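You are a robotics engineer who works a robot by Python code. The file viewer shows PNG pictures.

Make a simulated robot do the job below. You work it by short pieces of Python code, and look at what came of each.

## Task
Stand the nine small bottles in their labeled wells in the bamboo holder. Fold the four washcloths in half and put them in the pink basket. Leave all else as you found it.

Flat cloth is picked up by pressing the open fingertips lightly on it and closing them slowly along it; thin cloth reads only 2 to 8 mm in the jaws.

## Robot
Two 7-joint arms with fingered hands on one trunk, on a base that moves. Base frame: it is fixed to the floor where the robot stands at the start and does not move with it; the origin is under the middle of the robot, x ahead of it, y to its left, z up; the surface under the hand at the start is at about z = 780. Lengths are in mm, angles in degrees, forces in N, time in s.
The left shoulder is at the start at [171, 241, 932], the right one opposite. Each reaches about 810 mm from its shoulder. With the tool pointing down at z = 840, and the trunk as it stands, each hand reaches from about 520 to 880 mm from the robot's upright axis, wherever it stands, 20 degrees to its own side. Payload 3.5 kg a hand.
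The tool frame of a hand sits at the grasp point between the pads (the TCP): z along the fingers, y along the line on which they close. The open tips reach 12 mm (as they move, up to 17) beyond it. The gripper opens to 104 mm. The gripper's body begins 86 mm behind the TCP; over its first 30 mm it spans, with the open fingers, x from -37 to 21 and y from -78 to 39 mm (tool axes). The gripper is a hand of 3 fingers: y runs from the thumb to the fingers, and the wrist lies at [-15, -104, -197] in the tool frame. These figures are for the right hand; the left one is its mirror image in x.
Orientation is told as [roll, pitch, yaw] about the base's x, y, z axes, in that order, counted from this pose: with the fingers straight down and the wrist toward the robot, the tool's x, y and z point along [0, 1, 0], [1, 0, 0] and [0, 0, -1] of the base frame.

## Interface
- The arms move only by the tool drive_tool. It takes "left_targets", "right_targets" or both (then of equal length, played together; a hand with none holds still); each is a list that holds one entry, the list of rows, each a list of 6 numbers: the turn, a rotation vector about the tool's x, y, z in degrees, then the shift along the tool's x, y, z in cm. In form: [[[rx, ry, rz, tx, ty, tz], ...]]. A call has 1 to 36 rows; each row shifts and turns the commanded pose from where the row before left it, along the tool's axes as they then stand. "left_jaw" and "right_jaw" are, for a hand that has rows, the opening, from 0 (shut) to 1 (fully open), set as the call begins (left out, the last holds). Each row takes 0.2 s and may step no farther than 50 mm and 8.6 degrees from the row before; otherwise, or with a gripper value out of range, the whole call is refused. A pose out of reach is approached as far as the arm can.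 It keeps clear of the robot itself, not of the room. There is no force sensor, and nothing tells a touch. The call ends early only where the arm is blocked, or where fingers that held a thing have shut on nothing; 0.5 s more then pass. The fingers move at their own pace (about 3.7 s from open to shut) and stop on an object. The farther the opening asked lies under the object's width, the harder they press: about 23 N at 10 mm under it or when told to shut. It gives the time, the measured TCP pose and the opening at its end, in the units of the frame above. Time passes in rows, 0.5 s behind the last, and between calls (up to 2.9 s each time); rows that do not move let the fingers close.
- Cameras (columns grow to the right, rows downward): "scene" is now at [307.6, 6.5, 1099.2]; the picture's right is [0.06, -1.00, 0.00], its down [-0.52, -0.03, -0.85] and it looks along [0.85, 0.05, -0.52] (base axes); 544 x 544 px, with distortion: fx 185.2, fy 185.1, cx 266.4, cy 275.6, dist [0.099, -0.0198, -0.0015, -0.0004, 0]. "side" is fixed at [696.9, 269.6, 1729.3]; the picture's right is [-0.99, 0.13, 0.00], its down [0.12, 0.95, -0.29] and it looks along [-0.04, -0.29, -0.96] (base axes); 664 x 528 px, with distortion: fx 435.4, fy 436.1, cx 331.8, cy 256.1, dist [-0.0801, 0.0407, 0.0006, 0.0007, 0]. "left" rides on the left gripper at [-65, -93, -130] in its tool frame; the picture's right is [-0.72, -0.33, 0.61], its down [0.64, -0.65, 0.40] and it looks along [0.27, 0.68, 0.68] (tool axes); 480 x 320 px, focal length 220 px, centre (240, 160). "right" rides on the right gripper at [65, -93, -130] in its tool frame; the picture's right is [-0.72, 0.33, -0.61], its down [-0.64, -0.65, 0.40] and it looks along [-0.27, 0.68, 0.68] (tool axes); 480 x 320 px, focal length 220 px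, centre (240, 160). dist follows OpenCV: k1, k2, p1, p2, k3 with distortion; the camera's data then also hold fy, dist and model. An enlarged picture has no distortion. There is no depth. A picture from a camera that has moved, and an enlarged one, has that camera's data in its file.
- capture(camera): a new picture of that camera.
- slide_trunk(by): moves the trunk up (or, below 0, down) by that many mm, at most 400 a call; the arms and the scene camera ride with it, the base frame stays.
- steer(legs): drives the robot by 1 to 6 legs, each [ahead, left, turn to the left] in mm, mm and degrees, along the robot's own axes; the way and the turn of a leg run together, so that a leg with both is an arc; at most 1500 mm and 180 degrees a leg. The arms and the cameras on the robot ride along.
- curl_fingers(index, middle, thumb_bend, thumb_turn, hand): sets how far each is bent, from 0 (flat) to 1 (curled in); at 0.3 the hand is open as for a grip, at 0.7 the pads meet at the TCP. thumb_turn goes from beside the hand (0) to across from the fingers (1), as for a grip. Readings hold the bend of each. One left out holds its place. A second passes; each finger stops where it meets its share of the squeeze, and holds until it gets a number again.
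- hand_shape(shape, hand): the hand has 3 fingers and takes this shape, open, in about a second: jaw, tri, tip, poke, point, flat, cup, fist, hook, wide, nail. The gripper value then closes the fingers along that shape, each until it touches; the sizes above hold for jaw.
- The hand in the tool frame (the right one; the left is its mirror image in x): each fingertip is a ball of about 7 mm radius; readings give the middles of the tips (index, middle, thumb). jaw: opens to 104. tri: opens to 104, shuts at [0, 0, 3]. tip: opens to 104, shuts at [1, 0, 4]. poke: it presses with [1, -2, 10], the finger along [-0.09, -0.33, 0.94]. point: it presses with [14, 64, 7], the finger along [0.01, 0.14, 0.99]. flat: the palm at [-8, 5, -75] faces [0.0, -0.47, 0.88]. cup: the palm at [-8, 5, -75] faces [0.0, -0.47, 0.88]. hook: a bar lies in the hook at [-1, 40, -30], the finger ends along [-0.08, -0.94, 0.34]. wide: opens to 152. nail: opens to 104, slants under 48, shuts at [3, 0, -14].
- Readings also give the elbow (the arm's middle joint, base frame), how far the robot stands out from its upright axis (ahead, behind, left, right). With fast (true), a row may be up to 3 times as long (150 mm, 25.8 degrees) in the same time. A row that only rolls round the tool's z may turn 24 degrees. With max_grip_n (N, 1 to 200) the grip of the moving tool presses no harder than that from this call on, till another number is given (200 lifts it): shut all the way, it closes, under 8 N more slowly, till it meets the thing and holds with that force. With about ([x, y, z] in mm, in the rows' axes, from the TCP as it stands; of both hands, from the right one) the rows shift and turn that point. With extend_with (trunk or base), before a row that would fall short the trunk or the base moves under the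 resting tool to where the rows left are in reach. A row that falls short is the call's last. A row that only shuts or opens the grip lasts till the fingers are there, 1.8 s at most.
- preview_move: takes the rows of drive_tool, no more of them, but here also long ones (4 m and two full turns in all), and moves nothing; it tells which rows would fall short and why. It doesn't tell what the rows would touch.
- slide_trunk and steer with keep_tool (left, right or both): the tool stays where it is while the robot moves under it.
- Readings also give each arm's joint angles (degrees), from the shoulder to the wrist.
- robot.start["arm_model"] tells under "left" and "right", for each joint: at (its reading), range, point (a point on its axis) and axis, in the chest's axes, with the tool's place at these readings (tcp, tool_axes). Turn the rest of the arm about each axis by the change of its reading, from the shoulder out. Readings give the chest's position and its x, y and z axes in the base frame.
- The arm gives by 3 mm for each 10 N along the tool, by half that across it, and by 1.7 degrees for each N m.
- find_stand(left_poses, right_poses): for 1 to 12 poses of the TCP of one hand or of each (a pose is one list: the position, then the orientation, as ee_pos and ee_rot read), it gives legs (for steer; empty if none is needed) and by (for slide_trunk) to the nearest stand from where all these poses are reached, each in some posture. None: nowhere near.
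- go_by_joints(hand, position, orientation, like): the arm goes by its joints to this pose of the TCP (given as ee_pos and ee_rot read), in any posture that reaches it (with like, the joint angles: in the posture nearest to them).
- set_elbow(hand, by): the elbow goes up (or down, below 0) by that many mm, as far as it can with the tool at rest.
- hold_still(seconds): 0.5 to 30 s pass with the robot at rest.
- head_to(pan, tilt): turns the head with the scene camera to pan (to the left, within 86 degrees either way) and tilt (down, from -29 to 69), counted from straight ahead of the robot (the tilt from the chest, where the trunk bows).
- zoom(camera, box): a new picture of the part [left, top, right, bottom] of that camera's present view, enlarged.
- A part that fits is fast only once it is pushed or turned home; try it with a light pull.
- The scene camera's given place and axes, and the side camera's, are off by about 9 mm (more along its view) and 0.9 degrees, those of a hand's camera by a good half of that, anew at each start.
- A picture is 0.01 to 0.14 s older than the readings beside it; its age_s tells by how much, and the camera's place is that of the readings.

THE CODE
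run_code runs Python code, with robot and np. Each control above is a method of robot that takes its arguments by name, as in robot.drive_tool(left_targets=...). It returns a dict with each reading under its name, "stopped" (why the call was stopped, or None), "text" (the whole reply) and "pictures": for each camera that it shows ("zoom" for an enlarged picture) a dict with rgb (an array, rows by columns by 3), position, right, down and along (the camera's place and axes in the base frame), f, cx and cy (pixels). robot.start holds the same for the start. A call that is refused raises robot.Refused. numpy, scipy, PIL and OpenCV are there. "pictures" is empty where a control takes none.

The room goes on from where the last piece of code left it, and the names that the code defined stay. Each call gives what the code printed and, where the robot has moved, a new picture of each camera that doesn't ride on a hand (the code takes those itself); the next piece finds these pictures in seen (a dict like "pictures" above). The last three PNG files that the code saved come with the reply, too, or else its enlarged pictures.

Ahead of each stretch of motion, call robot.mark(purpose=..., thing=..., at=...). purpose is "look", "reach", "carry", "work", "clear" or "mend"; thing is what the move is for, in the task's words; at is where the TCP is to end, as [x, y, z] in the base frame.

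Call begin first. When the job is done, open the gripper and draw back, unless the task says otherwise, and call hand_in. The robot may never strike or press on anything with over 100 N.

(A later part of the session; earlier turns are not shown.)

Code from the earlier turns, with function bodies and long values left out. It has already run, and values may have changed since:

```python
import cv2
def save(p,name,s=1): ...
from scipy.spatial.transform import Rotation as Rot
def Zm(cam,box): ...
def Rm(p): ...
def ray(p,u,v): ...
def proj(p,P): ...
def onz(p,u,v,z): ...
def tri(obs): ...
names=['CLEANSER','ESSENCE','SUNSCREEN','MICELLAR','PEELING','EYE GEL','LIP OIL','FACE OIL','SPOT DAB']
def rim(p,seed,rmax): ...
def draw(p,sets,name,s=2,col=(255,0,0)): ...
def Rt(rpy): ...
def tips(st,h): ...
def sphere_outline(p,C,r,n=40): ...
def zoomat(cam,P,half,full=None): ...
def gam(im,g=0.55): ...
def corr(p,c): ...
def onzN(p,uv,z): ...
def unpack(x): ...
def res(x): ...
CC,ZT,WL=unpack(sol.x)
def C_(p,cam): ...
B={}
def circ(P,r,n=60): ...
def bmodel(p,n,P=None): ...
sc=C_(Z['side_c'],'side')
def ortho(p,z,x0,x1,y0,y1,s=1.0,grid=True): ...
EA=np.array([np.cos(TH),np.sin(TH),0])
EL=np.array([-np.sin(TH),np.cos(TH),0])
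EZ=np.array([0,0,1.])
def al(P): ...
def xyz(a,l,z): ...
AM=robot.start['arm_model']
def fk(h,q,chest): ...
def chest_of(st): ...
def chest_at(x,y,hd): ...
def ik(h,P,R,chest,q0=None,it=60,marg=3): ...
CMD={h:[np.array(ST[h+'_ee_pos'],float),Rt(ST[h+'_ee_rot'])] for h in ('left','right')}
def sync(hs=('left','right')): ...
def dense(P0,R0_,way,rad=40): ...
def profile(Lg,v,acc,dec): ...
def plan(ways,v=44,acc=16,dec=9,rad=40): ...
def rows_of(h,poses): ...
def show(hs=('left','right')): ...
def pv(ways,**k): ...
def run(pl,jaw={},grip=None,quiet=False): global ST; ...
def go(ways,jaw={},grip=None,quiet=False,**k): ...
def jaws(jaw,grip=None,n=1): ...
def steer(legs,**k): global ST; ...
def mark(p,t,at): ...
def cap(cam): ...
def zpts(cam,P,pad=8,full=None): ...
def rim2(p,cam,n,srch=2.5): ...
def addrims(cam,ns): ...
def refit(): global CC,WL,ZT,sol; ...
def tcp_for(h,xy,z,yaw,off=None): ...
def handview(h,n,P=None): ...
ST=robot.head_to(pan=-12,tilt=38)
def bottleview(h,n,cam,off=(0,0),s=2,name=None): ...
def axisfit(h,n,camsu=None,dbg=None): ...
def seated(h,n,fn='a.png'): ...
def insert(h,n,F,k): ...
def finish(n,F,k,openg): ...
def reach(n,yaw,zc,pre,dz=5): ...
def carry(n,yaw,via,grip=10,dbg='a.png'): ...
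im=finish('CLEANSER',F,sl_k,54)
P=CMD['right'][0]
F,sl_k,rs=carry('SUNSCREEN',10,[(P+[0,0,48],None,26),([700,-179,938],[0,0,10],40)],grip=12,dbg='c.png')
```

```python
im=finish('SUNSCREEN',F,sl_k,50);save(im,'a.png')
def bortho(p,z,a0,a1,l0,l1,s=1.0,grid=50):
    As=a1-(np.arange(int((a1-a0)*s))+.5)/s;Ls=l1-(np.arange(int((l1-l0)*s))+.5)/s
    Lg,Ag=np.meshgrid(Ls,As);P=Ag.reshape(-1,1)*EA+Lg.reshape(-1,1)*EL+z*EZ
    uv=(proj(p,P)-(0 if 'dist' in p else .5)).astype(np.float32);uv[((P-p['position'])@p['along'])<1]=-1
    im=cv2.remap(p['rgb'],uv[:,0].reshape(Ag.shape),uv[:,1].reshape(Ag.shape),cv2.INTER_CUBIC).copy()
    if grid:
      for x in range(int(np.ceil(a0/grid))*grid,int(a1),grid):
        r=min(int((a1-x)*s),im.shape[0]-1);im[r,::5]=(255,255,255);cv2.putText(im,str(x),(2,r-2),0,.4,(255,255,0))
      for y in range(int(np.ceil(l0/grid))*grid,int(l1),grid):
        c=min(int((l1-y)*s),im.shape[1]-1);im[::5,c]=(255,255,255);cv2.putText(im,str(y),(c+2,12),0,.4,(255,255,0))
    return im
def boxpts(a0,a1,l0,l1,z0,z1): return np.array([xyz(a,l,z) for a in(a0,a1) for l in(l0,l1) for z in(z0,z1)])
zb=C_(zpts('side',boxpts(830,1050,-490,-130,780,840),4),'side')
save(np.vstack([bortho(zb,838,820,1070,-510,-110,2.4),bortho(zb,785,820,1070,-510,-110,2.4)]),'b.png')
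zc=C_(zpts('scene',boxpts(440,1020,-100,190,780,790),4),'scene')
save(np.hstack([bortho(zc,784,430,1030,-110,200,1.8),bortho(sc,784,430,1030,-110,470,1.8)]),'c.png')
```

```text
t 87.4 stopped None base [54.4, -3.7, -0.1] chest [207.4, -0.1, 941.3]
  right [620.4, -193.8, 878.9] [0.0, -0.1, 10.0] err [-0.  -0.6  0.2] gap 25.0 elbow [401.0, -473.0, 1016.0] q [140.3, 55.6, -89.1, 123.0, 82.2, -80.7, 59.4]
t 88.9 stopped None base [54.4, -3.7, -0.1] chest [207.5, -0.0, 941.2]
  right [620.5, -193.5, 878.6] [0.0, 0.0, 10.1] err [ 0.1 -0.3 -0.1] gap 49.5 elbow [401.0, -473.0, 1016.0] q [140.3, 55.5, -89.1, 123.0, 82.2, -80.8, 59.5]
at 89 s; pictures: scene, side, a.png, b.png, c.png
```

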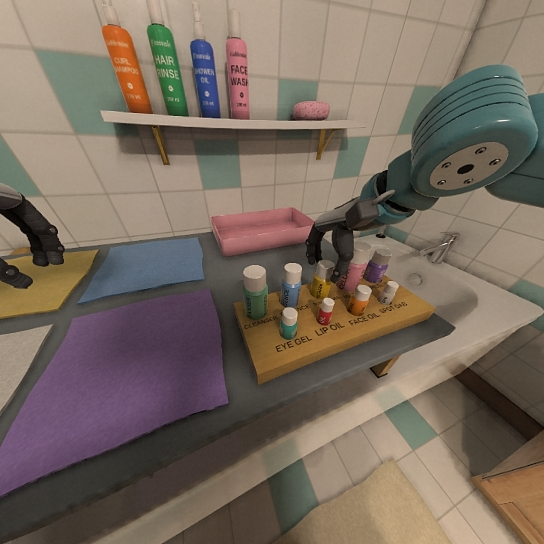

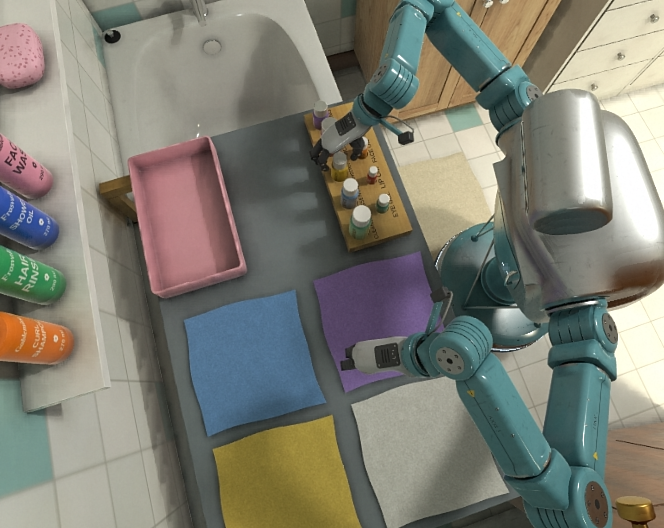

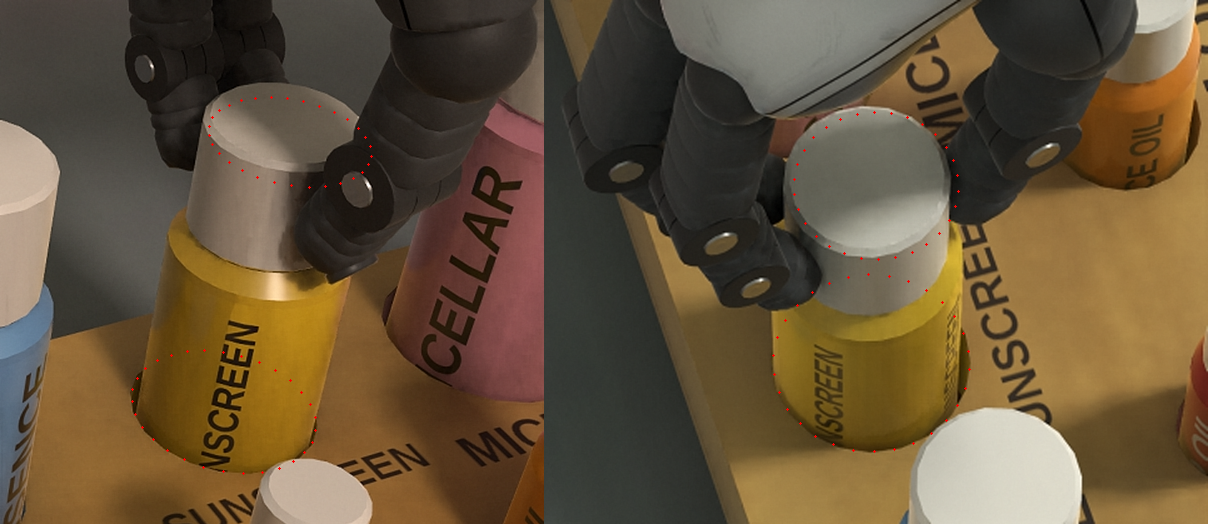

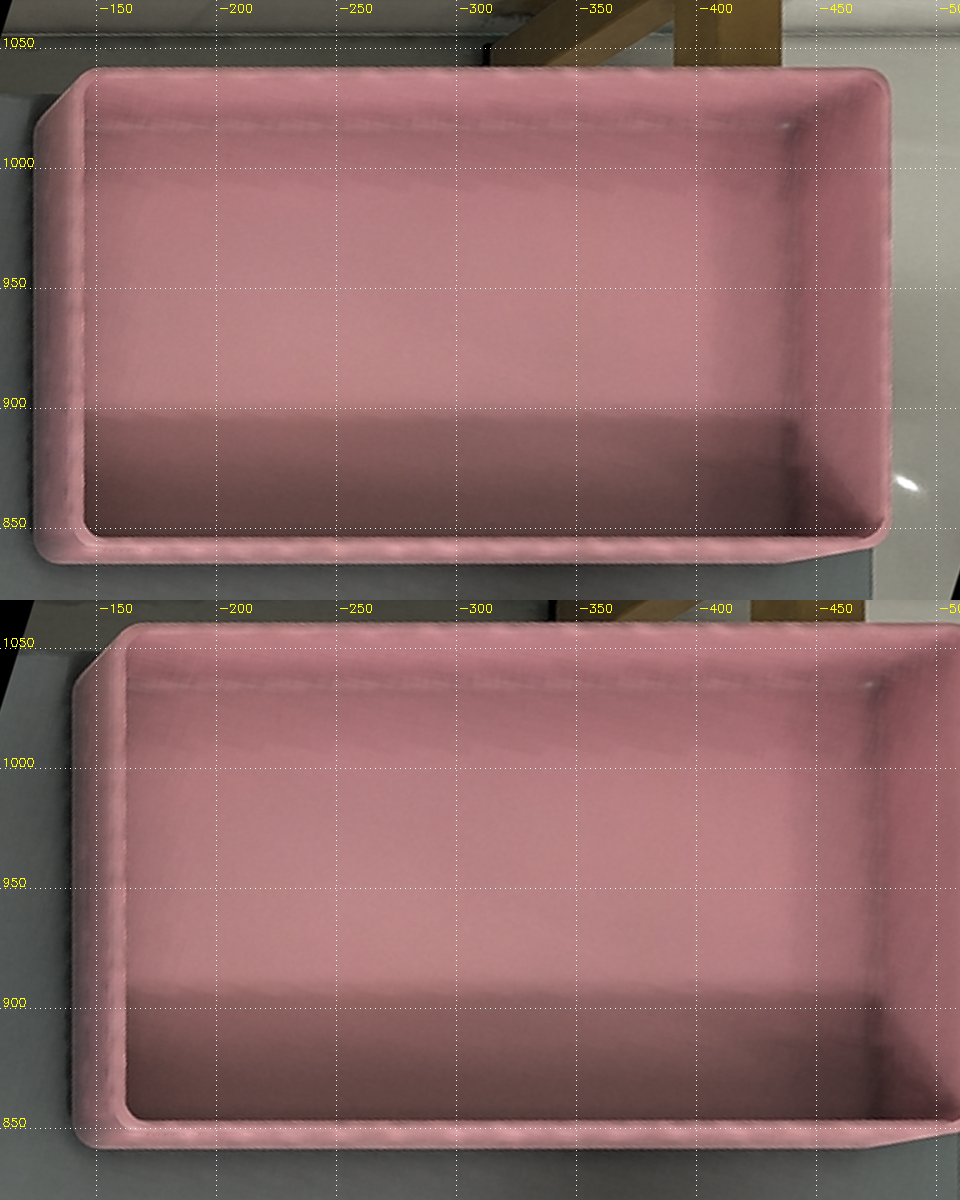

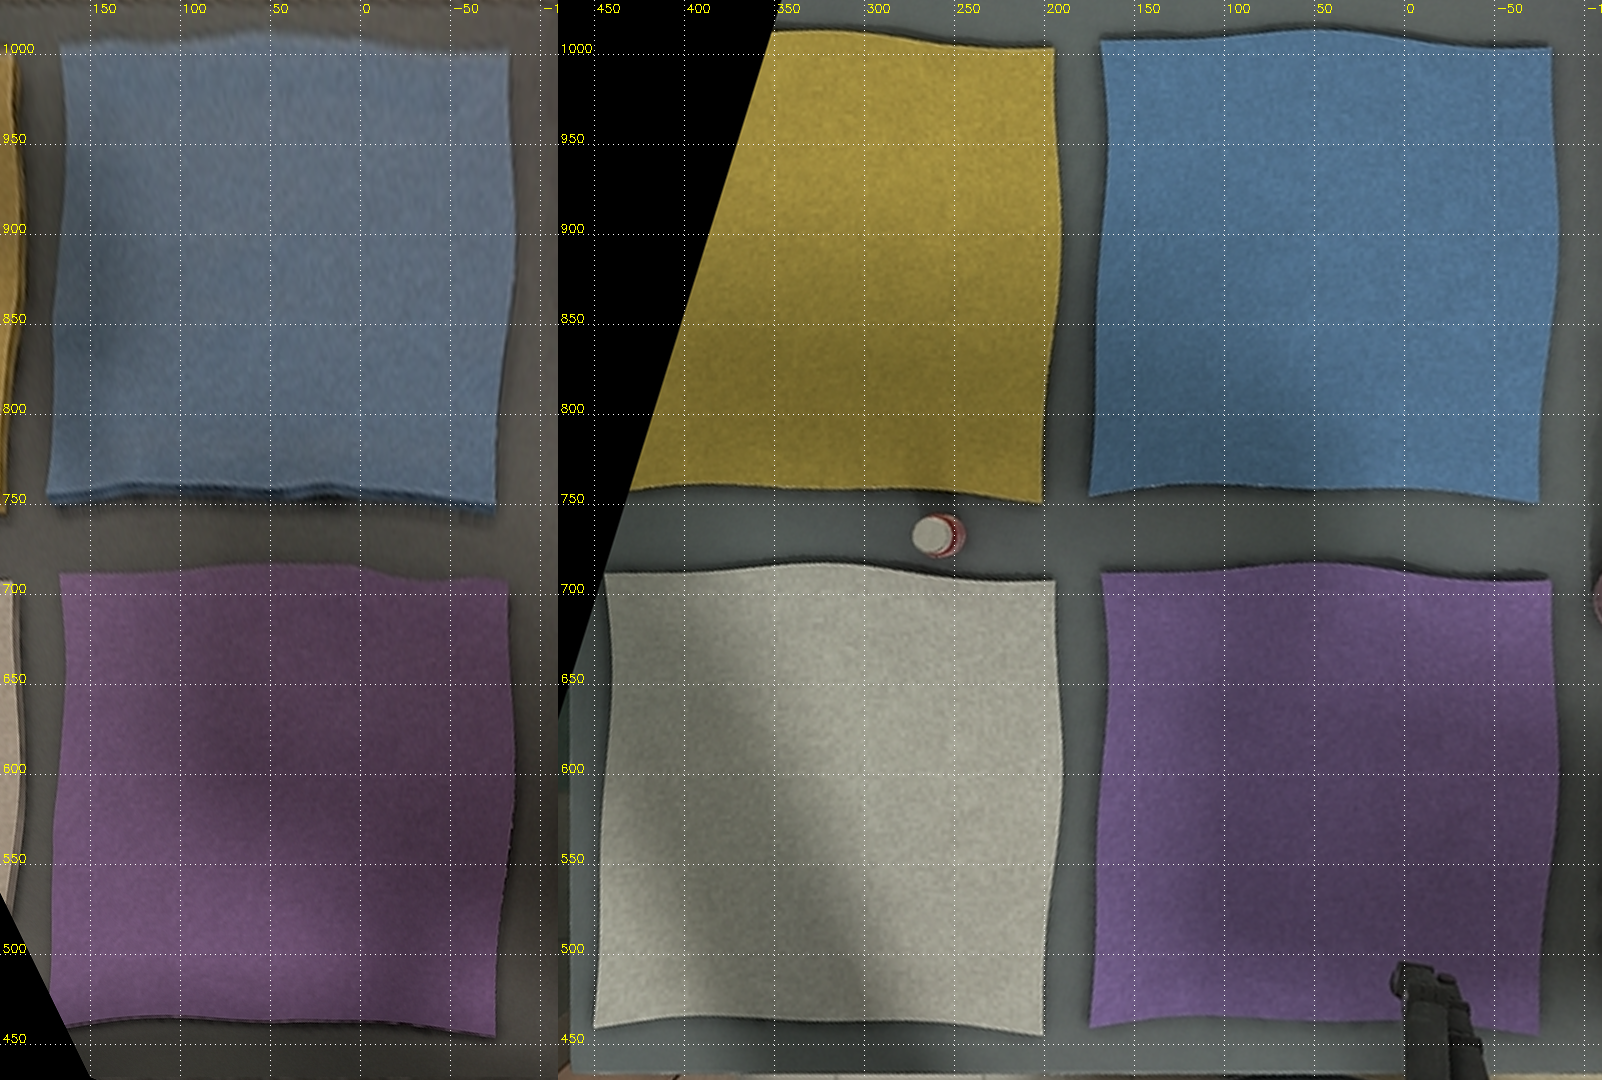

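```python
def stand_chest(a,l,hd):
    p=xyz(a,l,0);return chest_at(p[0],p[1],hd)
def ik3(h,P,R,chest,q0=None,q3=-88):
    m=AM[h];q=np.array(q0 if q0 is not None else [138,45,q3,100,84,-78,50],float);lo,hi=np.array(m['range']).T;lo=lo+2;hi=hi-2;q[2]=q3
    for k in range(50):
        p,r,pts,axs=fk(h,q,chest);e=np.r_[(P-p)/200,Rot.from_matrix(R@r.T).as_rotvec()]
        if np.linalg.norm(e)<2e-3: break
        J=np.vstack([np.cross(axs,p-pts).T/200,axs.T]);J[:,2]=0
        dq=np.degrees(J.T@np.linalg.solve(J@J.T+0.003*np.eye(6),e));dq*=min(1,15/max(1e-9,np.abs(dq).max()));q=np.clip(q+dq,lo,hi)
    p,r,pts,axs=fk(h,q,chest);return q,np.linalg.norm(P-p),pts
def armpts(pts):
    t=np.linspace(0,1,14)[:,None]
    return np.vstack([pts[1]+(pts[3]-pts[1])*t,pts[3]+(pts[5]-pts[3])*t]),np.r_[np.linspace(62,48,14),np.full(14,48.)]
def clear(pts):
    X,r=armpts(pts)
    dd=np.hypot(np.maximum(X[:,0]-293,0),np.maximum(np.abs(X[:,1]-598)-21,0))-r
    rho=np.hypot(X[:,0]-228,X[:,2]-949);dk=np.hypot(np.maximum(rho-29,0),np.maximum(520-X[:,1],0))-r
    db=min((np.hypot(np.maximum(np.linalg.norm(X[:,:2]-WL[n][:2],axis=1)-WL[n][2],0),np.maximum(X[:,2]-B[n][2]-8,0))-r).min() for n in names)
    return round(dd.min()),round(dk.min()),round(db)
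def RB(toe,pitch=0): # board-aligned tool: toe = yaw from the board's ahead, pitch>0 points the fingers ahead
    return Rot.from_rotvec(-np.radians(pitch)*EL).as_matrix()@Rt([0,0,10.05+toe])
def test(stand,a,l,z,pitch=0,half=102,toe=6):
    ch=stand_chest(*stand);o=[]
    for h,s in (('left',1),('right',-1)):
        q,e,pts=ik3(h,xyz(a,l+s*half,z),RB(-s*toe,pitch),ch);o.append(f"{h[0]} e={e:.0f} q4={q[3]:.0f} q6={q[5]:.0f} elb={pts[3].round(0)} clr={clear(pts)}")
    print(stand,(a,l,z,pitch),' | '.join(o))
q,e,pts=ik3('left',np.array([676.3,374.8,848.3]),Rt([0,0,10]),chest_of(ST));print(q.round(),pts[3],clear(pts))
print('purple')
for s in [(53,-9,0),(53,-9,10),(90,-40,5),(90,40,0),(90,40,10),(60,40,0),(100,-60,0),(110,0,0)]:
    test(s,585,42,791);test(s,585,42,930)
print('blue')
for s in [(100,-40,10),(150,-40,10),(150,40,10),(150,-80,10)]:
    test(s,881,42,791);test(s,881,42,960)
print('basket')
for s in [(130,-310,10),(160,-310,10),(160,-240,10),(160,-200,5)]:
    test(s,1012,-310,915,30);test(s,960,-310,985,25);test(s,897,-310,800,5)
zt=Zm('side',[420,120,620,370]);save(zt,'a.png',1.6)
```

```text
[132.  71. -88. 108.  73. -80.  48.] [344.26441852 516.90087824 968.77064496] (31, 33, 377)
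purple
(53, -9, 0) (585, 42, 791, 0) l e=19 q4=142 q6=-87 elb=[352. 514. 961.] clr=(38, 39, 279) | r e=0 q4=115 q6=-87 elb=[ 521. -279.  984.] clr=(562, 524, 62)
(53, -9, 0) (585, 42, 930, 0) l e=0 q4=131 q6=-95 elb=[ 348.  498. 1036.] clr=(49, 63, 337) | r e=0 q4=103 q6=-82 elb=[ 472. -279. 1103.] clr=(562, 547, 184)
(53, -9, 10) (585, 42, 791, 0) l e=0 q4=136 q6=-86 elb=[351. 514. 972.] clr=(37, 32, 278) | r e=0 q4=127 q6=-92 elb=[ 556. -273.  983.] clr=(562, 524, 41)
(53, -9, 10) (585, 42, 930, 0) l e=0 q4=123 q6=-88 elb=[ 327.  497. 1064.] clr=(39, 58, 337) | r e=0 q4=114 q6=-88 elb=[ 510. -278. 1095.] clr=(562, 547, 158)
(90, -40, 5) (585, 42, 791, 0) l e=42 q4=142 q6=-86 elb=[346. 515. 964.] clr=(34, 37, 285) | r e=0 q4=124 q6=-94 elb=[ 584. -264.  994.] clr=(562, 524, 38)
(90, -40, 5) (585, 42, 930, 0) l e=0 q4=134 q6=-93 elb=[ 341.  497. 1042.] clr=(46, 65, 337) | r e=0 q4=111 q6=-85 elb=[ 522. -279. 1121.] clr=(562, 547, 159)
(90, 40, 0) (585, 42, 791, 0) l e=44 q4=142 q6=-95 elb=[434. 534. 979.] clr=(88, 79, 274) | r e=0 q4=128 q6=-88 elb=[ 536. -276.  989.] clr=(562, 524, 58)
(90, 40, 0) (585, 42, 930, 0) l e=0 q4=135 q6=-95 elb=[ 398.  522. 1072.] clr=(70, 82, 337) | r e=0 q4=116 q6=-82 elb=[ 481. -280. 1108.] clr=(562, 547, 178)
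(90, 40, 10) (585, 42, 791, 0) l e=0 q4=140 q6=-92 elb=[422. 530. 986.] clr=(72, 55, 278) | r e=0 q4=139 q6=-92 elb=[ 566. -270.  987.] clr=(562, 524, 39)
(90, 40, 10) (585, 42, 930, 0) l e=0 q4=126 q6=-88 elb=[ 371.  519. 1094.] clr=(49, 60, 337) | r e=0 q4=126 q6=-88 elb=[ 514. -278. 1096.] clr=(562, 547, 150)
(60, 40, 0) (585, 42, 791, 0) l e=13 q4=142 q6=-92 elb=[406. 528. 973.] clr=(70, 61, 276) | r e=0 q4=122 q6=-86 elb=[ 509. -280.  983.] clr=(562, 524, 64)
(60, 40, 0) (585, 42, 930, 0) l e=0 q4=130 q6=-94 elb=[ 379.  515. 1062.] clr=(58, 69, 337) | r e=0 q4=110 q6=-82 elb=[ 462. -278. 1097.] clr=(562, 547, 183)
(100, -60, 0) (585, 42, 791, 0) l e=74 q4=142 q6=-85 elb=[307. 500. 941.] clr=(30, 6, 309) | r e=0 q4=116 q6=-92 elb=[ 576. -267.  997.] clr=(562, 524, 44)
(100, -60, 0) (585, 42, 930, 0) l e=0 q4=138 q6=-99 elb=[ 347.  485. 1008.] clr=(59, 62, 318) | r e=0 q4=104 q6=-82 elb=[ 509. -280. 1131.] clr=(562, 547, 171)
(110, 0, 0) (585, 42, 791, 0) l e=80 q4=142 q6=-92 elb=[396. 537. 968.] clr=(63, 71, 293) | r e=0 q4=127 q6=-91 elb=[ 572. -268.  998.] clr=(562, 524, 46)
(110, 0, 0) (585, 42, 930, 0) l e=0 q4=139 q6=-96 elb=[ 388.  515. 1053.] clr=(65, 89, 337) | r e=0 q4=115 q6=-82 elb=[ 504. -280. 1127.] clr=(562, 547, 169)
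blue
(100, -40, 10) (881, 42, 791, 0) l e=0 q4=69 q6=-65 elb=[482. 415. 958.] clr=(189, 160, 322) | r e=0 q4=52 q6=-68 elb=[ 612. -170.  962.] clr=(670, 657, 21)
(100, -40, 10) (881, 42, 960, 0) l e=0 q4=47 q6=-78 elb=[ 486.  363. 1049.] clr=(223, 186, 358) | r e=2 q4=11 q6=-76 elb=[ 556.  -85. 1048.] clr=(655, 633, 92)
(150, -40, 10) (881, 42, 791, 0) l e=0 q4=87 q6=-69 elb=[505. 457. 959.] clr=(180, 159, 322) | r e=0 q4=73 q6=-74 elb=[ 666. -202.  963.] clr=(670, 657, 11)
(150, -40, 10) (881, 42, 960, 0) l e=0 q4=69 q6=-81 elb=[ 506.  419. 1050.] clr=(201, 176, 352) | r e=0 q4=53 q6=-81 elb=[ 633. -166. 1063.] clr=(670, 684, 84)
(150, 40, 10) (881, 42, 791, 0) l e=0 q4=83 q6=-72 elb=[527. 486. 961.] clr=(142, 109, 322) | r e=0 q4=82 q6=-72 elb=[ 648. -193.  961.] clr=(659, 606, 21)
(150, 40, 10) (881, 42, 960, 0) l e=0 q4=64 q6=-81 elb=[ 518.  447. 1058.] clr=(156, 117, 391) | r e=0 q4=64 q6=-81 elb=[ 626. -159. 1059.] clr=(659, 606, 81)
(150, -80, 10) (881, 42, 791, 0) l e=0 q4=87 q6=-67 elb=[493. 436. 957.] clr=(193, 178, 321) | r e=0 q4=66 q6=-74 elb=[ 668. -204.  964.] clr=(670, 657, 6)
(150, -80, 10) (881, 42, 960, 0) l e=0 q4=69 q6=-80 elb=[ 499.  400. 1046.] clr=(219, 201, 321) | r e=0 q4=43 q6=-81 elb=[ 629. -163. 1061.] clr=(670, 684, 82)
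basket
(130, -310, 10) (1012, -310, 915, 30) l e=0 q4=53 q6=-48 elb=[592.  77. 986.] clr=(514, 468, 73) | r e=0 q4=53 q6=-48 elb=[ 691. -479.  986.] clr=(1002, 957, 105)
(130, -310, 10) (960, -310, 985, 25) l e=0 q4=61 q6=-60 elb=[ 573.   91. 1036.] clr=(503, 462, 109) | r e=0 q4=60 q6=-60 elb=[ 677. -499. 1036.] clr=(985, 957, 141)
(130, -310, 10) (897, -310, 800, 5) l e=0 q4=76 q6=-68 elb=[576. 125. 960.] clr=(481, 445, 78) | r e=0 q4=76 q6=-68 elb=[ 692. -530.  960.] clr=(983, 957, 107)
(160, -310, 10) (1012, -310, 915, 30) l e=0 q4=67 q6=-54 elb=[610. 112. 988.] clr=(502, 462, 84) | r e=0 q4=67 q6=-54 elb=[ 719. -505.  988.] clr=(1002, 956, 115)
(160, -310, 10) (960, -310, 985, 25) l e=0 q4=72 q6=-64 elb=[ 590.  120. 1039.] clr=(492, 456, 110) | r e=0 q4=72 q6=-64 elb=[ 703. -520. 1040.] clr=(985, 956, 140)
(160, -310, 10) (897, -310, 800, 5) l e=0 q4=86 q6=-71 elb=[595. 148. 961.] clr=(474, 442, 93) | r e=0 q4=86 q6=-71 elb=[ 718. -545.  961.] clr=(983, 956, 120)
(160, -240, 10) (1012, -310, 915, 30) l e=0 q4=58 q6=-56 elb=[617. 122. 990.] clr=(455, 405, 108) | r e=0 q4=71 q6=-50 elb=[ 700. -488.  984.] clr=(937, 886, 89)
(160, -240, 10) (960, -310, 985, 25) l e=0 q4=64 q6=-66 elb=[ 598.  132. 1044.] clr=(452, 404, 135) | r e=0 q4=76 q6=-61 elb=[ 683. -502. 1033.] clr=(937, 886, 115)
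(160, -240, 10) (897, -310, 800, 5) l e=0 q4=79 q6=-73 elb=[609. 162. 963.] clr=(443, 399, 103) | r e=0 q4=90 q6=-68 elb=[ 690. -528.  959.] clr=(937, 886, 102)
(160, -200, 5) (1012, -310, 915, 30) l e=0 q4=62 q6=-60 elb=[634. 144. 990.] clr=(431, 381, 123) | r e=0 q4=63 q6=-45 elb=[ 675. -461.  985.] clr=(913, 861, 80)
(160, -200, 5) (960, -310, 985, 25) l e=0 q4=67 q6=-70 elb=[ 616.  151. 1044.] clr=(430, 381, 145) | r e=0 q4=69 q6=-57 elb=[ 657. -479. 1033.] clr=(913, 861, 114)
(160, -200, 5) (897, -310, 800, 5) l e=0 q4=82 q6=-76 elb=[629. 179. 963.] clr=(425, 380, 113) | r e=0 q4=83 q6=-64 elb=[ 663. -509.  959.] clr=(913, 861, 90)
at 89 s; pictures: a.png
```

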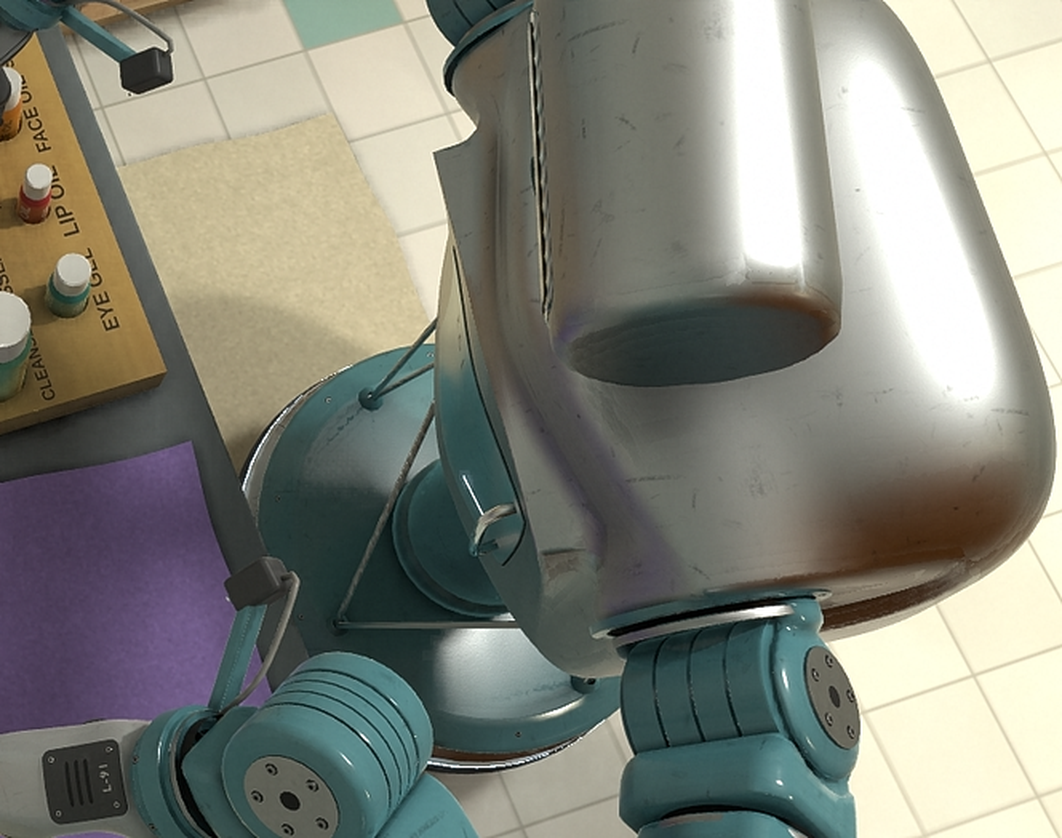

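```python
P=CMD['right'][0]
ways={'right':[(P+[0,0,58],None,28),([595,-102,948],[0,0,6])],'left':[([595,102,948],[0,0,-6])]}
r=pv(ways);assert 'every row is in reach' in r['text']
mark('clear','sunscreen bottle',[595,-102,948])
go(ways,jaw={'left':50,'right':50})
mark('reach','purple washcloth',xyz(583,-60,791))
ST=robot.slide_trunk(by=60);sync();show();print(ST['chest axes'],ST['trunk travel left (down, up)'],ST['stands out'])
```

```text
7 rows: every row is in reach
left fingertips at the last pose, as now bent (base frame): [[618.0, 94.0, 944.0], [619.0, 111.0, 944.0], [570.0, 105.0, 945.0]]
right fingertips at the last pose, as now bent (base frame): [[626.0, -92.0, 944.0], [628.0, -110.0, 944.0], [562.0, -106.0, 945.0]]
t 90.6 stopped None base [54.4, -3.7, -0.1] chest [207.4, -0.0, 941.1]
  right [595.3, -102.3, 947.9] [-0.1, 0.0, 6.0] err [ 0.3 -0.3 -0.1] gap 49.9 elbow [438.0, -395.0, 1084.0] q [150.2, 36.1, -86.0, 115.2, 90.6, -89.8, 74.2]
  left [594.7, 102.2, 949.0] [0.1, 0.0, -5.7] err [-0.3  0.2  1. ] gap 49.1 elbow [431.0, 395.0, 1093.0] q [152.9, 36.1, -88.9, 115.2, 91.9, -87.8, 74.5]
t 91.9 stopped None base [54.5, -3.7, -0.1] chest [179.6, -0.0, 1000.2]
  left [595.7, 102.2, 1007.4] [-0.1, 0.0, -5.8] err [0. 0. 0.] gap 49.1 elbow [464.0, 368.0, 1064.0] q [122.3, 29.7, -61.0, 110.1, 75.3, -108.2, 67.7]
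  right [595.9, -102.1, 1007.0] [0.1, 0.1, 6.1] err [0. 0. 0.] gap 49.9 elbow [465.0, -366.0, 1060.0] q [121.3, 29.3, -59.8, 110.1, 74.6, -109.0, 67.1]
[[0.9378, 0.0, -0.3472], [0.0, 1.0, 0.0], [0.3472, 0.0, 0.9378]] [-95.0, 659.0] [610.0, 240.0, 440.0, 440.0]
at 92 s; pictures: scene, side
```

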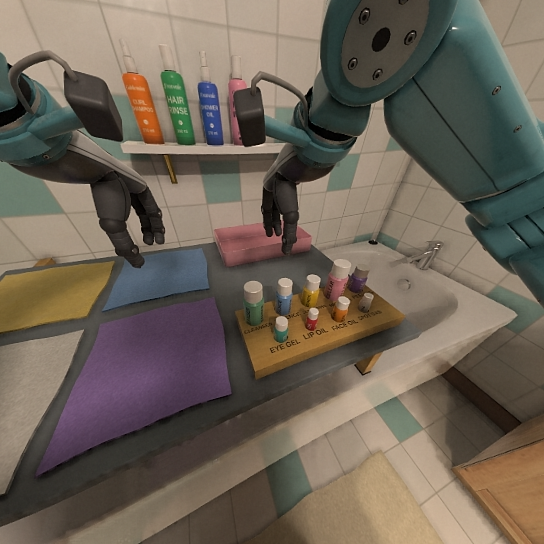

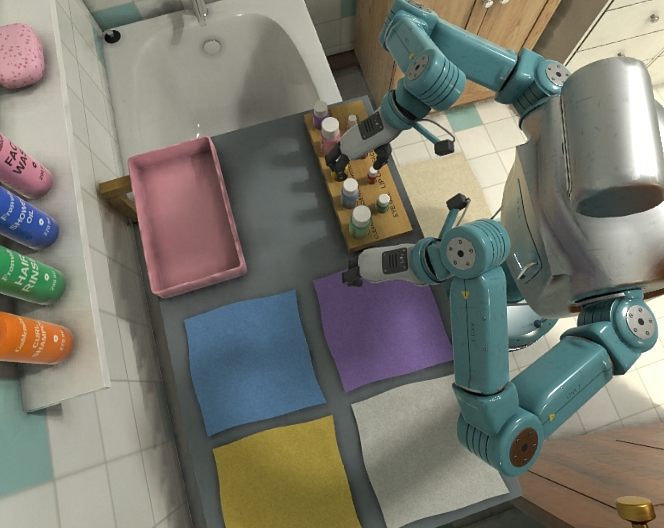

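```python
CH0=(np.array([179.6-54.5,0,1000.2]),chest_of(ST)[1])
def test(stand,a,l,z,pitch=0,half=102,toe=6,q3=-88):
    ch=stand_chest(*stand);o=[]
    for h,s in (('left',1),('right',-1)):
        q,e,pts=ik3(h,xyz(a,l+s*half,z),RB(-s*toe,pitch),ch,q3=q3);o.append(f"{h[0]} e={e:.0f} q4={q[3]:.0f} q6={q[5]:.0f} elb={pts[3].round(0)} clr={clear(pts)}")
    print(stand,(a,l,z,pitch,q3),' | '.join(o))
for q3 in (-60,-88):
    for s in [(70,42,10),(80,42,5),(70,20,10)]:
        test(s,585,42,791,q3=q3);test(s,585,42,930,q3=q3)
    for s in [(130,42,10),(150,42,10)]: test(s,881,42,791,q3=q3)
    for s in [(150,-270,10)]:
        test(s,1012,-310,915,30,q3=q3);test(s,960,-310,985,25,q3=q3);test(s,897,-310,800,5,q3=q3)
```

```text
(70, 42, 10) (585, 42, 791, 0, -60) l e=0 q4=132 q6=-107 elb=[373. 496. 874.] clr=(65, 47, 278) | r e=0 q4=131 q6=-107 elb=[ 506. -255.  874.] clr=(562, 524, -7)
(70, 42, 10) (585, 42, 930, 0, -60) l e=0 q4=125 q6=-109 elb=[ 402.  499. 1005.] clr=(78, 60, 337) | r e=0 q4=125 q6=-109 elb=[ 534. -248. 1005.] clr=(562, 547, 72)
(80, 42, 5) (585, 42, 791, 0, -60) l e=0 q4=139 q6=-107 elb=[395. 507. 887.] clr=(72, 56, 278) | r e=0 q4=128 q6=-108 elb=[ 496. -249.  859.] clr=(562, 524, 1)
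(80, 42, 5) (585, 42, 930, 0, -60) l e=0 q4=132 q6=-110 elb=[ 422.  506. 1013.] clr=(88, 75, 337) | r e=0 q4=121 q6=-110 elb=[ 529. -247. 1000.] clr=(562, 547, 72)
(70, 20, 10) (585, 42, 791, 0, -60) l e=0 q4=133 q6=-103 elb=[361. 497. 884.] clr=(57, 46, 278) | r e=0 q4=129 q6=-109 elb=[ 514. -250.  865.] clr=(562, 524, -16)
(70, 20, 10) (585, 42, 930, 0, -60) l e=0 q4=126 q6=-107 elb=[ 389.  498. 1007.] clr=(74, 63, 337) | r e=0 q4=123 q6=-111 elb=[ 545. -245. 1002.] clr=(562, 547, 64)
(130, 42, 10) (881, 42, 791, 0, -60) l e=0 q4=66 q6=-76 elb=[496. 431. 924.] clr=(155, 112, 322) | r e=0 q4=66 q6=-76 elb=[ 599. -151.  924.] clr=(663, 608, -19)
(150, 42, 10) (881, 42, 791, 0, -60) l e=0 q4=74 q6=-79 elb=[508. 448. 916.] clr=(150, 111, 322) | r e=0 q4=74 q6=-79 elb=[ 616. -163.  916.] clr=(660, 607, -20)
(150, -270, 10) (1012, -310, 915, 30, -60) l e=0 q4=48 q6=-52 elb=[593.  70. 969.] clr=(490, 438, 68) | r e=0 q4=57 q6=-51 elb=[ 680. -459.  961.] clr=(970, 918, 82)
(150, -270, 10) (960, -310, 985, 25, -60) l e=0 q4=61 q6=-69 elb=[ 588.   95. 1006.] clr=(482, 435, 107) | r e=0 q4=69 q6=-67 elb=[ 680. -483. 1001.] clr=(970, 918, 119)
(150, -270, 10) (897, -310, 800, 5, -60) l e=0 q4=70 q6=-77 elb=[574. 109. 916.] clr=(475, 430, 59) | r e=0 q4=77 q6=-74 elb=[ 667. -502.  917.] clr=(970, 918, 74)
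(70, 42, 10) (585, 42, 791, 0, -88) l e=0 q4=132 q6=-89 elb=[381. 524. 981.] clr=(50, 35, 278) | r e=0 q4=131 q6=-89 elb=[ 523. -278.  981.] clr=(562, 524, 61)
(70, 42, 10) (585, 42, 930, 0, -88) l e=0 q4=125 q6=-87 elb=[ 361.  517. 1101.] clr=(42, 71, 337) | r e=0 q4=125 q6=-87 elb=[ 501. -279. 1101.] clr=(562, 547, 170)
(80, 42, 5) (585, 42, 791, 0, -88) l e=0 q4=139 q6=-92 elb=[401. 528. 982.] clr=(63, 52, 278) | r e=0 q4=128 q6=-89 elb=[ 519. -279.  980.] clr=(562, 524, 61)
(80, 42, 5) (585, 42, 930, 0, -88) l e=0 q4=132 q6=-90 elb=[ 380.  522. 1098.] clr=(53, 79, 337) | r e=0 q4=121 q6=-85 elb=[ 494. -280. 1108.] clr=(562, 547, 180)
(70, 20, 10) (585, 42, 791, 0, -88) l e=0 q4=133 q6=-87 elb=[367. 520. 982.] clr=(45, 36, 278) | r e=0 q4=129 q6=-91 elb=[ 536. -276.  980.] clr=(562, 524, 52)
(70, 20, 10) (585, 42, 930, 0, -88) l e=0 q4=126 q6=-87 elb=[ 349.  512. 1095.] clr=(38, 75, 337) | r e=0 q4=123 q6=-88 elb=[ 513. -279. 1106.] clr=(562, 547, 169)
(130, 42, 10) (881, 42, 791, 0, -88) l e=0 q4=66 q6=-64 elb=[498. 448. 986.] clr=(146, 110, 322) | r e=0 q4=66 q6=-64 elb=[ 606. -167.  986.] clr=(663, 608, 42)
(150, 42, 10) (881, 42, 791, 0, -88) l e=0 q4=74 q6=-66 elb=[510. 467. 985.] clr=(142, 109, 322) | r e=0 q4=74 q6=-66 elb=[ 625. -180.  985.] clr=(660, 607, 46)
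(150, -270, 10) (1012, -310, 915, 30, -88) l e=0 q4=48 q6=-45 elb=[ 591.   82. 1014.] clr=(487, 437, 101) | r e=0 q4=57 q6=-43 elb=[ 680. -473. 1012.] clr=(970, 918, 120)
(150, -270, 10) (960, -310, 985, 25, -88) l e=0 q4=61 q6=-59 elb=[ 576.  110. 1065.] clr=(475, 433, 149) | r e=0 q4=69 q6=-56 elb=[ 669. -501. 1061.] clr=(970, 918, 161)
(150, -270, 10) (897, -310, 800, 5, -88) l e=0 q4=70 q6=-65 elb=[578. 130. 985.] clr=(466, 424, 88) | r e=0 q4=77 q6=-62 elb=[ 674. -519.  985.] clr=(970, 918, 107)
at 92 s; pictures: none, as the robot has not moved
```

```python
def base_now():
    cp,cR=chest_of(ST);hd=np.arctan2(cR[1,0],cR[0,0]);d=CH0[0][0]
    return np.array(ST['robot x, y, heading'][:2])*0+cp[:2]-d*np.array([np.cos(hd),np.sin(hd)]),np.degrees(hd)
def leg_to(a,l,hd,frm=None):
    p,h0=frm or base_now();d=xyz(a,l,0)[:2]-p;t=np.radians(hd-h0);m=np.radians(h0)+t/2
    k=1 if abs(t)<1e-6 else (t/2)/np.sin(t/2)
    return [float(k*(d@[np.cos(m),np.sin(m)])),float(k*(d@[-np.sin(m),np.cos(m)])),float(hd-h0)]
def clr_now():
    for h in ('left','right'):
        print(' ',h,'clear door,knob,bottles',clear(fk(h,ST[h+'_joint angles'],chest_of(ST))[2]),'al',al(ST[h+'_ee_pos']).round(1))
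    p,hd=base_now();print('  stand',al(p).round(0),round(hd,1))
mark('reach','purple washcloth',xyz(583,-60,791))
steer([leg_to(75,42,8)]);clr_now()
PIN={'purple':{'left':(587,144),'right':(582.5,-60)},'blue':{'left':(883,144),'right':(878.5,-60)}}
TOE={'left':-6,'right':6}
ways={h:[(xyz(*PIN['purple'][h],890),RB(TOE[h]))] for h in ('left','right')}
r=pv(ways);assert 'every row is in reach' in r['text']
go(ways);clr_now()
```

```text
t 93.2 stopped None base [66.4, 52.7, 8.1] chest [189.9, 71.3, 1000.4]
  left [588.0, 228.8, 1008.1] [-0.1, -0.1, 2.0] err [0. 0. 0.] gap 49.1 elbow [422.0, 474.0, 1065.0] q [122.4, 29.7, -61.1, 110.1, 75.4, -108.1, 67.7]
  right [615.9, 26.3, 1007.6] [0.0, 0.0, 13.9] err [0. 0. 0.] gap 49.9 elbow [523.0, -254.0, 1061.0] q [121.4, 29.4, -59.9, 110.2, 74.7, -108.9, 67.1]
  left clear door,knob,bottles (106, 94, 369) al [ 618.9  122.7 1008.1]
  right clear door,knob,bottles (584, 594, 124) al [ 611.   -81.6 1007.6]
  stand [74. 42.] 7.8
7 rows: every row is in reach
left fingertips at the last pose, as now bent (base frame): [[585.0, 240.0, 886.0], [584.0, 257.0, 886.0], [520.0, 241.0, 887.0]]
right fingertips at the last pose, as now bent (base frame): [[613.0, 58.0, 886.0], [618.0, 41.0, 886.0], [552.0, 33.0, 887.0]]
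t 95.0 stopped None base [66.5, 53.0, 8.1] chest [190.2, 71.3, 1000.2]
  left [553.1, 243.9, 889.6] [0.0, 0.1, 4.0] err [ 0.2 -0.3 -0.4] gap 49.1 elbow [396.0, 519.0, 1023.0] q [115.3, 40.6, -74.1, 130.9, 68.3, -98.6, 81.9]
  right [584.2, 42.8, 890.0] [0.0, 0.2, 15.8] err [0.2 0.2 0. ] gap 49.9 elbow [524.0, -269.0, 1021.0] q [114.6, 33.2, -74.0, 126.8, 66.9, -98.5, 80.6]
  left clear door,knob,bottles (63, 57, 315) al [587.2 143.6 889.6]
  right clear door,knob,bottles (561, 536, 90) al [582.7 -59.8 890. ]
  stand [75. 42.] 7.8
at 95 s; pictures: scene, side
```

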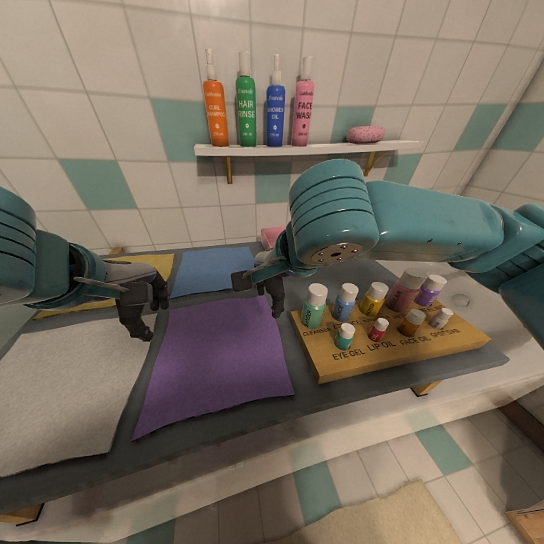

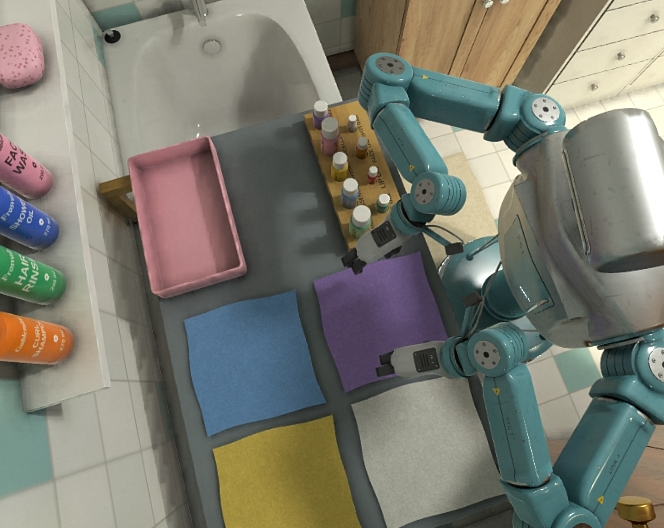

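```python
ways={h:[(xyz(*PIN['purple'][h],792),None)] for h in ('left','right')}
r=pv(ways,v=20,dec=3);assert 'every row is in reach' in r['text']
go(ways,v=20,dec=3);clr_now()
print(tips(ST,'left').round(1),tips(ST,'right').round(1))
def tipview(h,cam,pad=6,dz=0,r=45):
    P=np.array(ST[h+'_ee_pos']);z=zpts(cam,np.vstack([circ(P-[0,0,12+dz],r,8),circ(P+[0,0,25],r*.7,8)]),pad)
    return z['rgb']
def pad_h(ims):
    Hm=max(i.shape[0] for i in ims);return np.hstack([np.pad(i,((0,Hm-i.shape[0]),(0,0),(0,0))) for i in ims])
save(gam(pad_h([tipview('left','left'),tipview('right','right')]),.8),'a.png',1.5)
save(gam(pad_h([tipview('left','scene'),tipview('right','scene')]),.8),'b.png',1.2)
```

```text
9 rows: every row is in reach
left fingertips at the last pose, as now bent (base frame): [[585.0, 240.0, 788.0], [584.0, 257.0, 788.0], [520.0, 241.0, 789.0]]
right fingertips at the last pose, as now bent (base frame): [[613.0, 58.0, 788.0], [618.0, 41.0, 788.0], [553.0, 33.0, 789.0]]
t 97.2 stopped None base [66.5, 53.0, 8.1] chest [188.9, 71.1, 1001.4]
  left [553.0, 243.8, 794.5] [0.0, -0.3, 4.0] err [ 0.1 -0.4  2.5] gap 49.5 elbow [390.0, 525.0, 970.0] q [103.7, 42.2, -84.0, 134.4, 50.4, -92.4, 85.7]
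  right [584.4, 43.2, 794.5] [0.0, 0.0, 15.8] err [0.4 0.6 2.5] gap 50.3 elbow [521.1, -276.0, 967.0] q [103.6, 34.8, -83.8, 130.0, 50.4, -92.4, 84.2]
  left clear door,knob,bottles (56, 41, 278) al [587.1 143.6 794.5]
  right clear door,knob,bottles (561, 522, 57) al [583.  -59.4 794.5]
  stand [73. 42.] 7.8
[[585.7 239.9 790.3]
 [583.9 257.5 790.6]
 [520.3 241.7 790.9]] [[613.4  57.9 790.9]
 [618.   41.2 791.9]
 [552.6  34.2 791.2]]
at 97 s; pictures: scene, side, a.png, b.png
```

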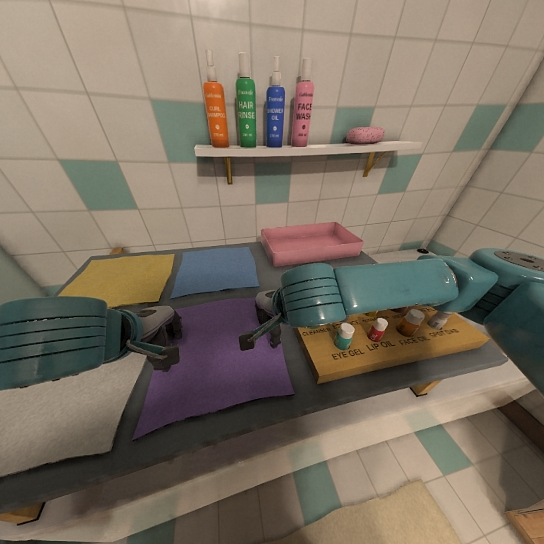

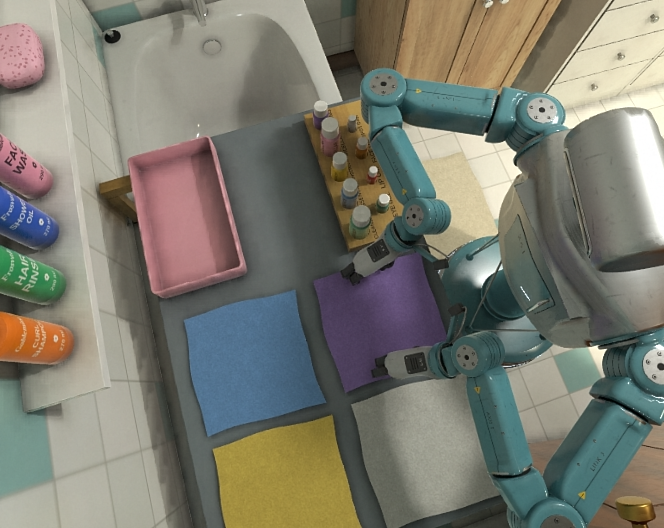

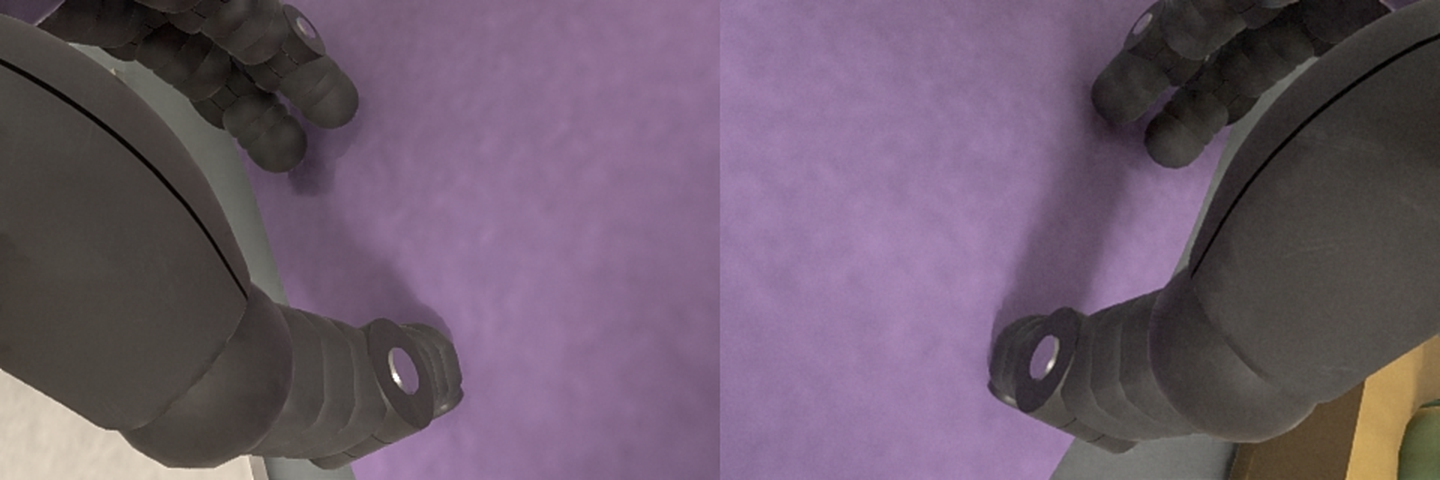

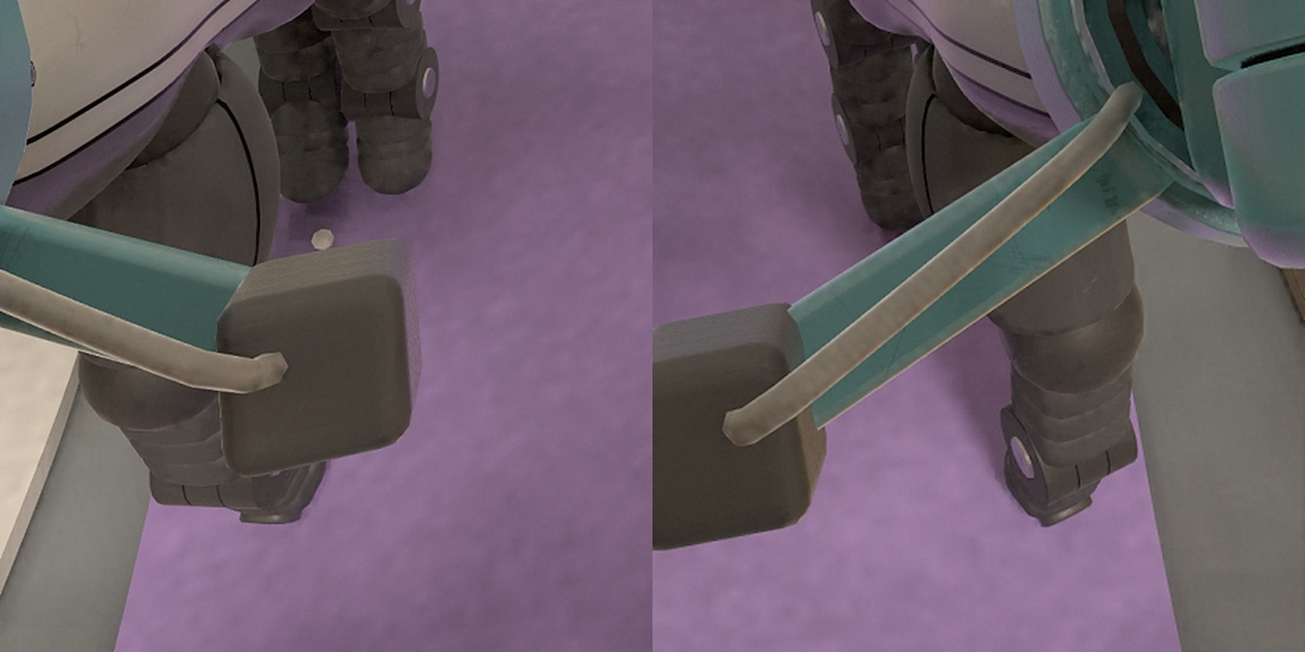

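```python
mark('work','purple washcloth',CMD['right'][0])
jaws({'left':0,'right':0},grip=22,n=3)
print(ST['left_fingertips'],ST['right_fingertips'])
save(gam(pad_h([tipview('left','left',r=60),tipview('right','right',r=60)]),.8),'a.png',1.5)
save(zpts('side',boxpts(440,720,-100,190,780,850),4),'b.png',1.5)
```

```text
t 100.6 stopped None base [66.5, 53.1, 8.1] chest [189.4, 71.3, 1001.2]
  left [554.1, 244.0, 795.0] [-0.1, -0.4, 4.1] err [ 1.2 -0.2  3. ] gap 15.6 elbow [390.0, 525.0, 970.0] q [103.8, 42.3, -83.9, 134.4, 50.4, -92.4, 85.7]
  right [585.0, 43.6, 794.3] [0.1, -0.4, 15.8] err [1.  1.  2.3] gap 3.5 elbow [521.0, -277.0, 966.0] q [103.5, 35.0, -83.8, 130.3, 49.9, -92.3, 84.4]
[[-7.5, 14.1, 3.5], [11.6, 17.4, 2.7], [-1.9, -2.4, 0.1]] [[12.3, 1.4, 2.2], [-11.4, 5.7, 4.6], [0.1, -11.9, 1.8]]
at 101 s; pictures: scene, side, a.png, b.png
```

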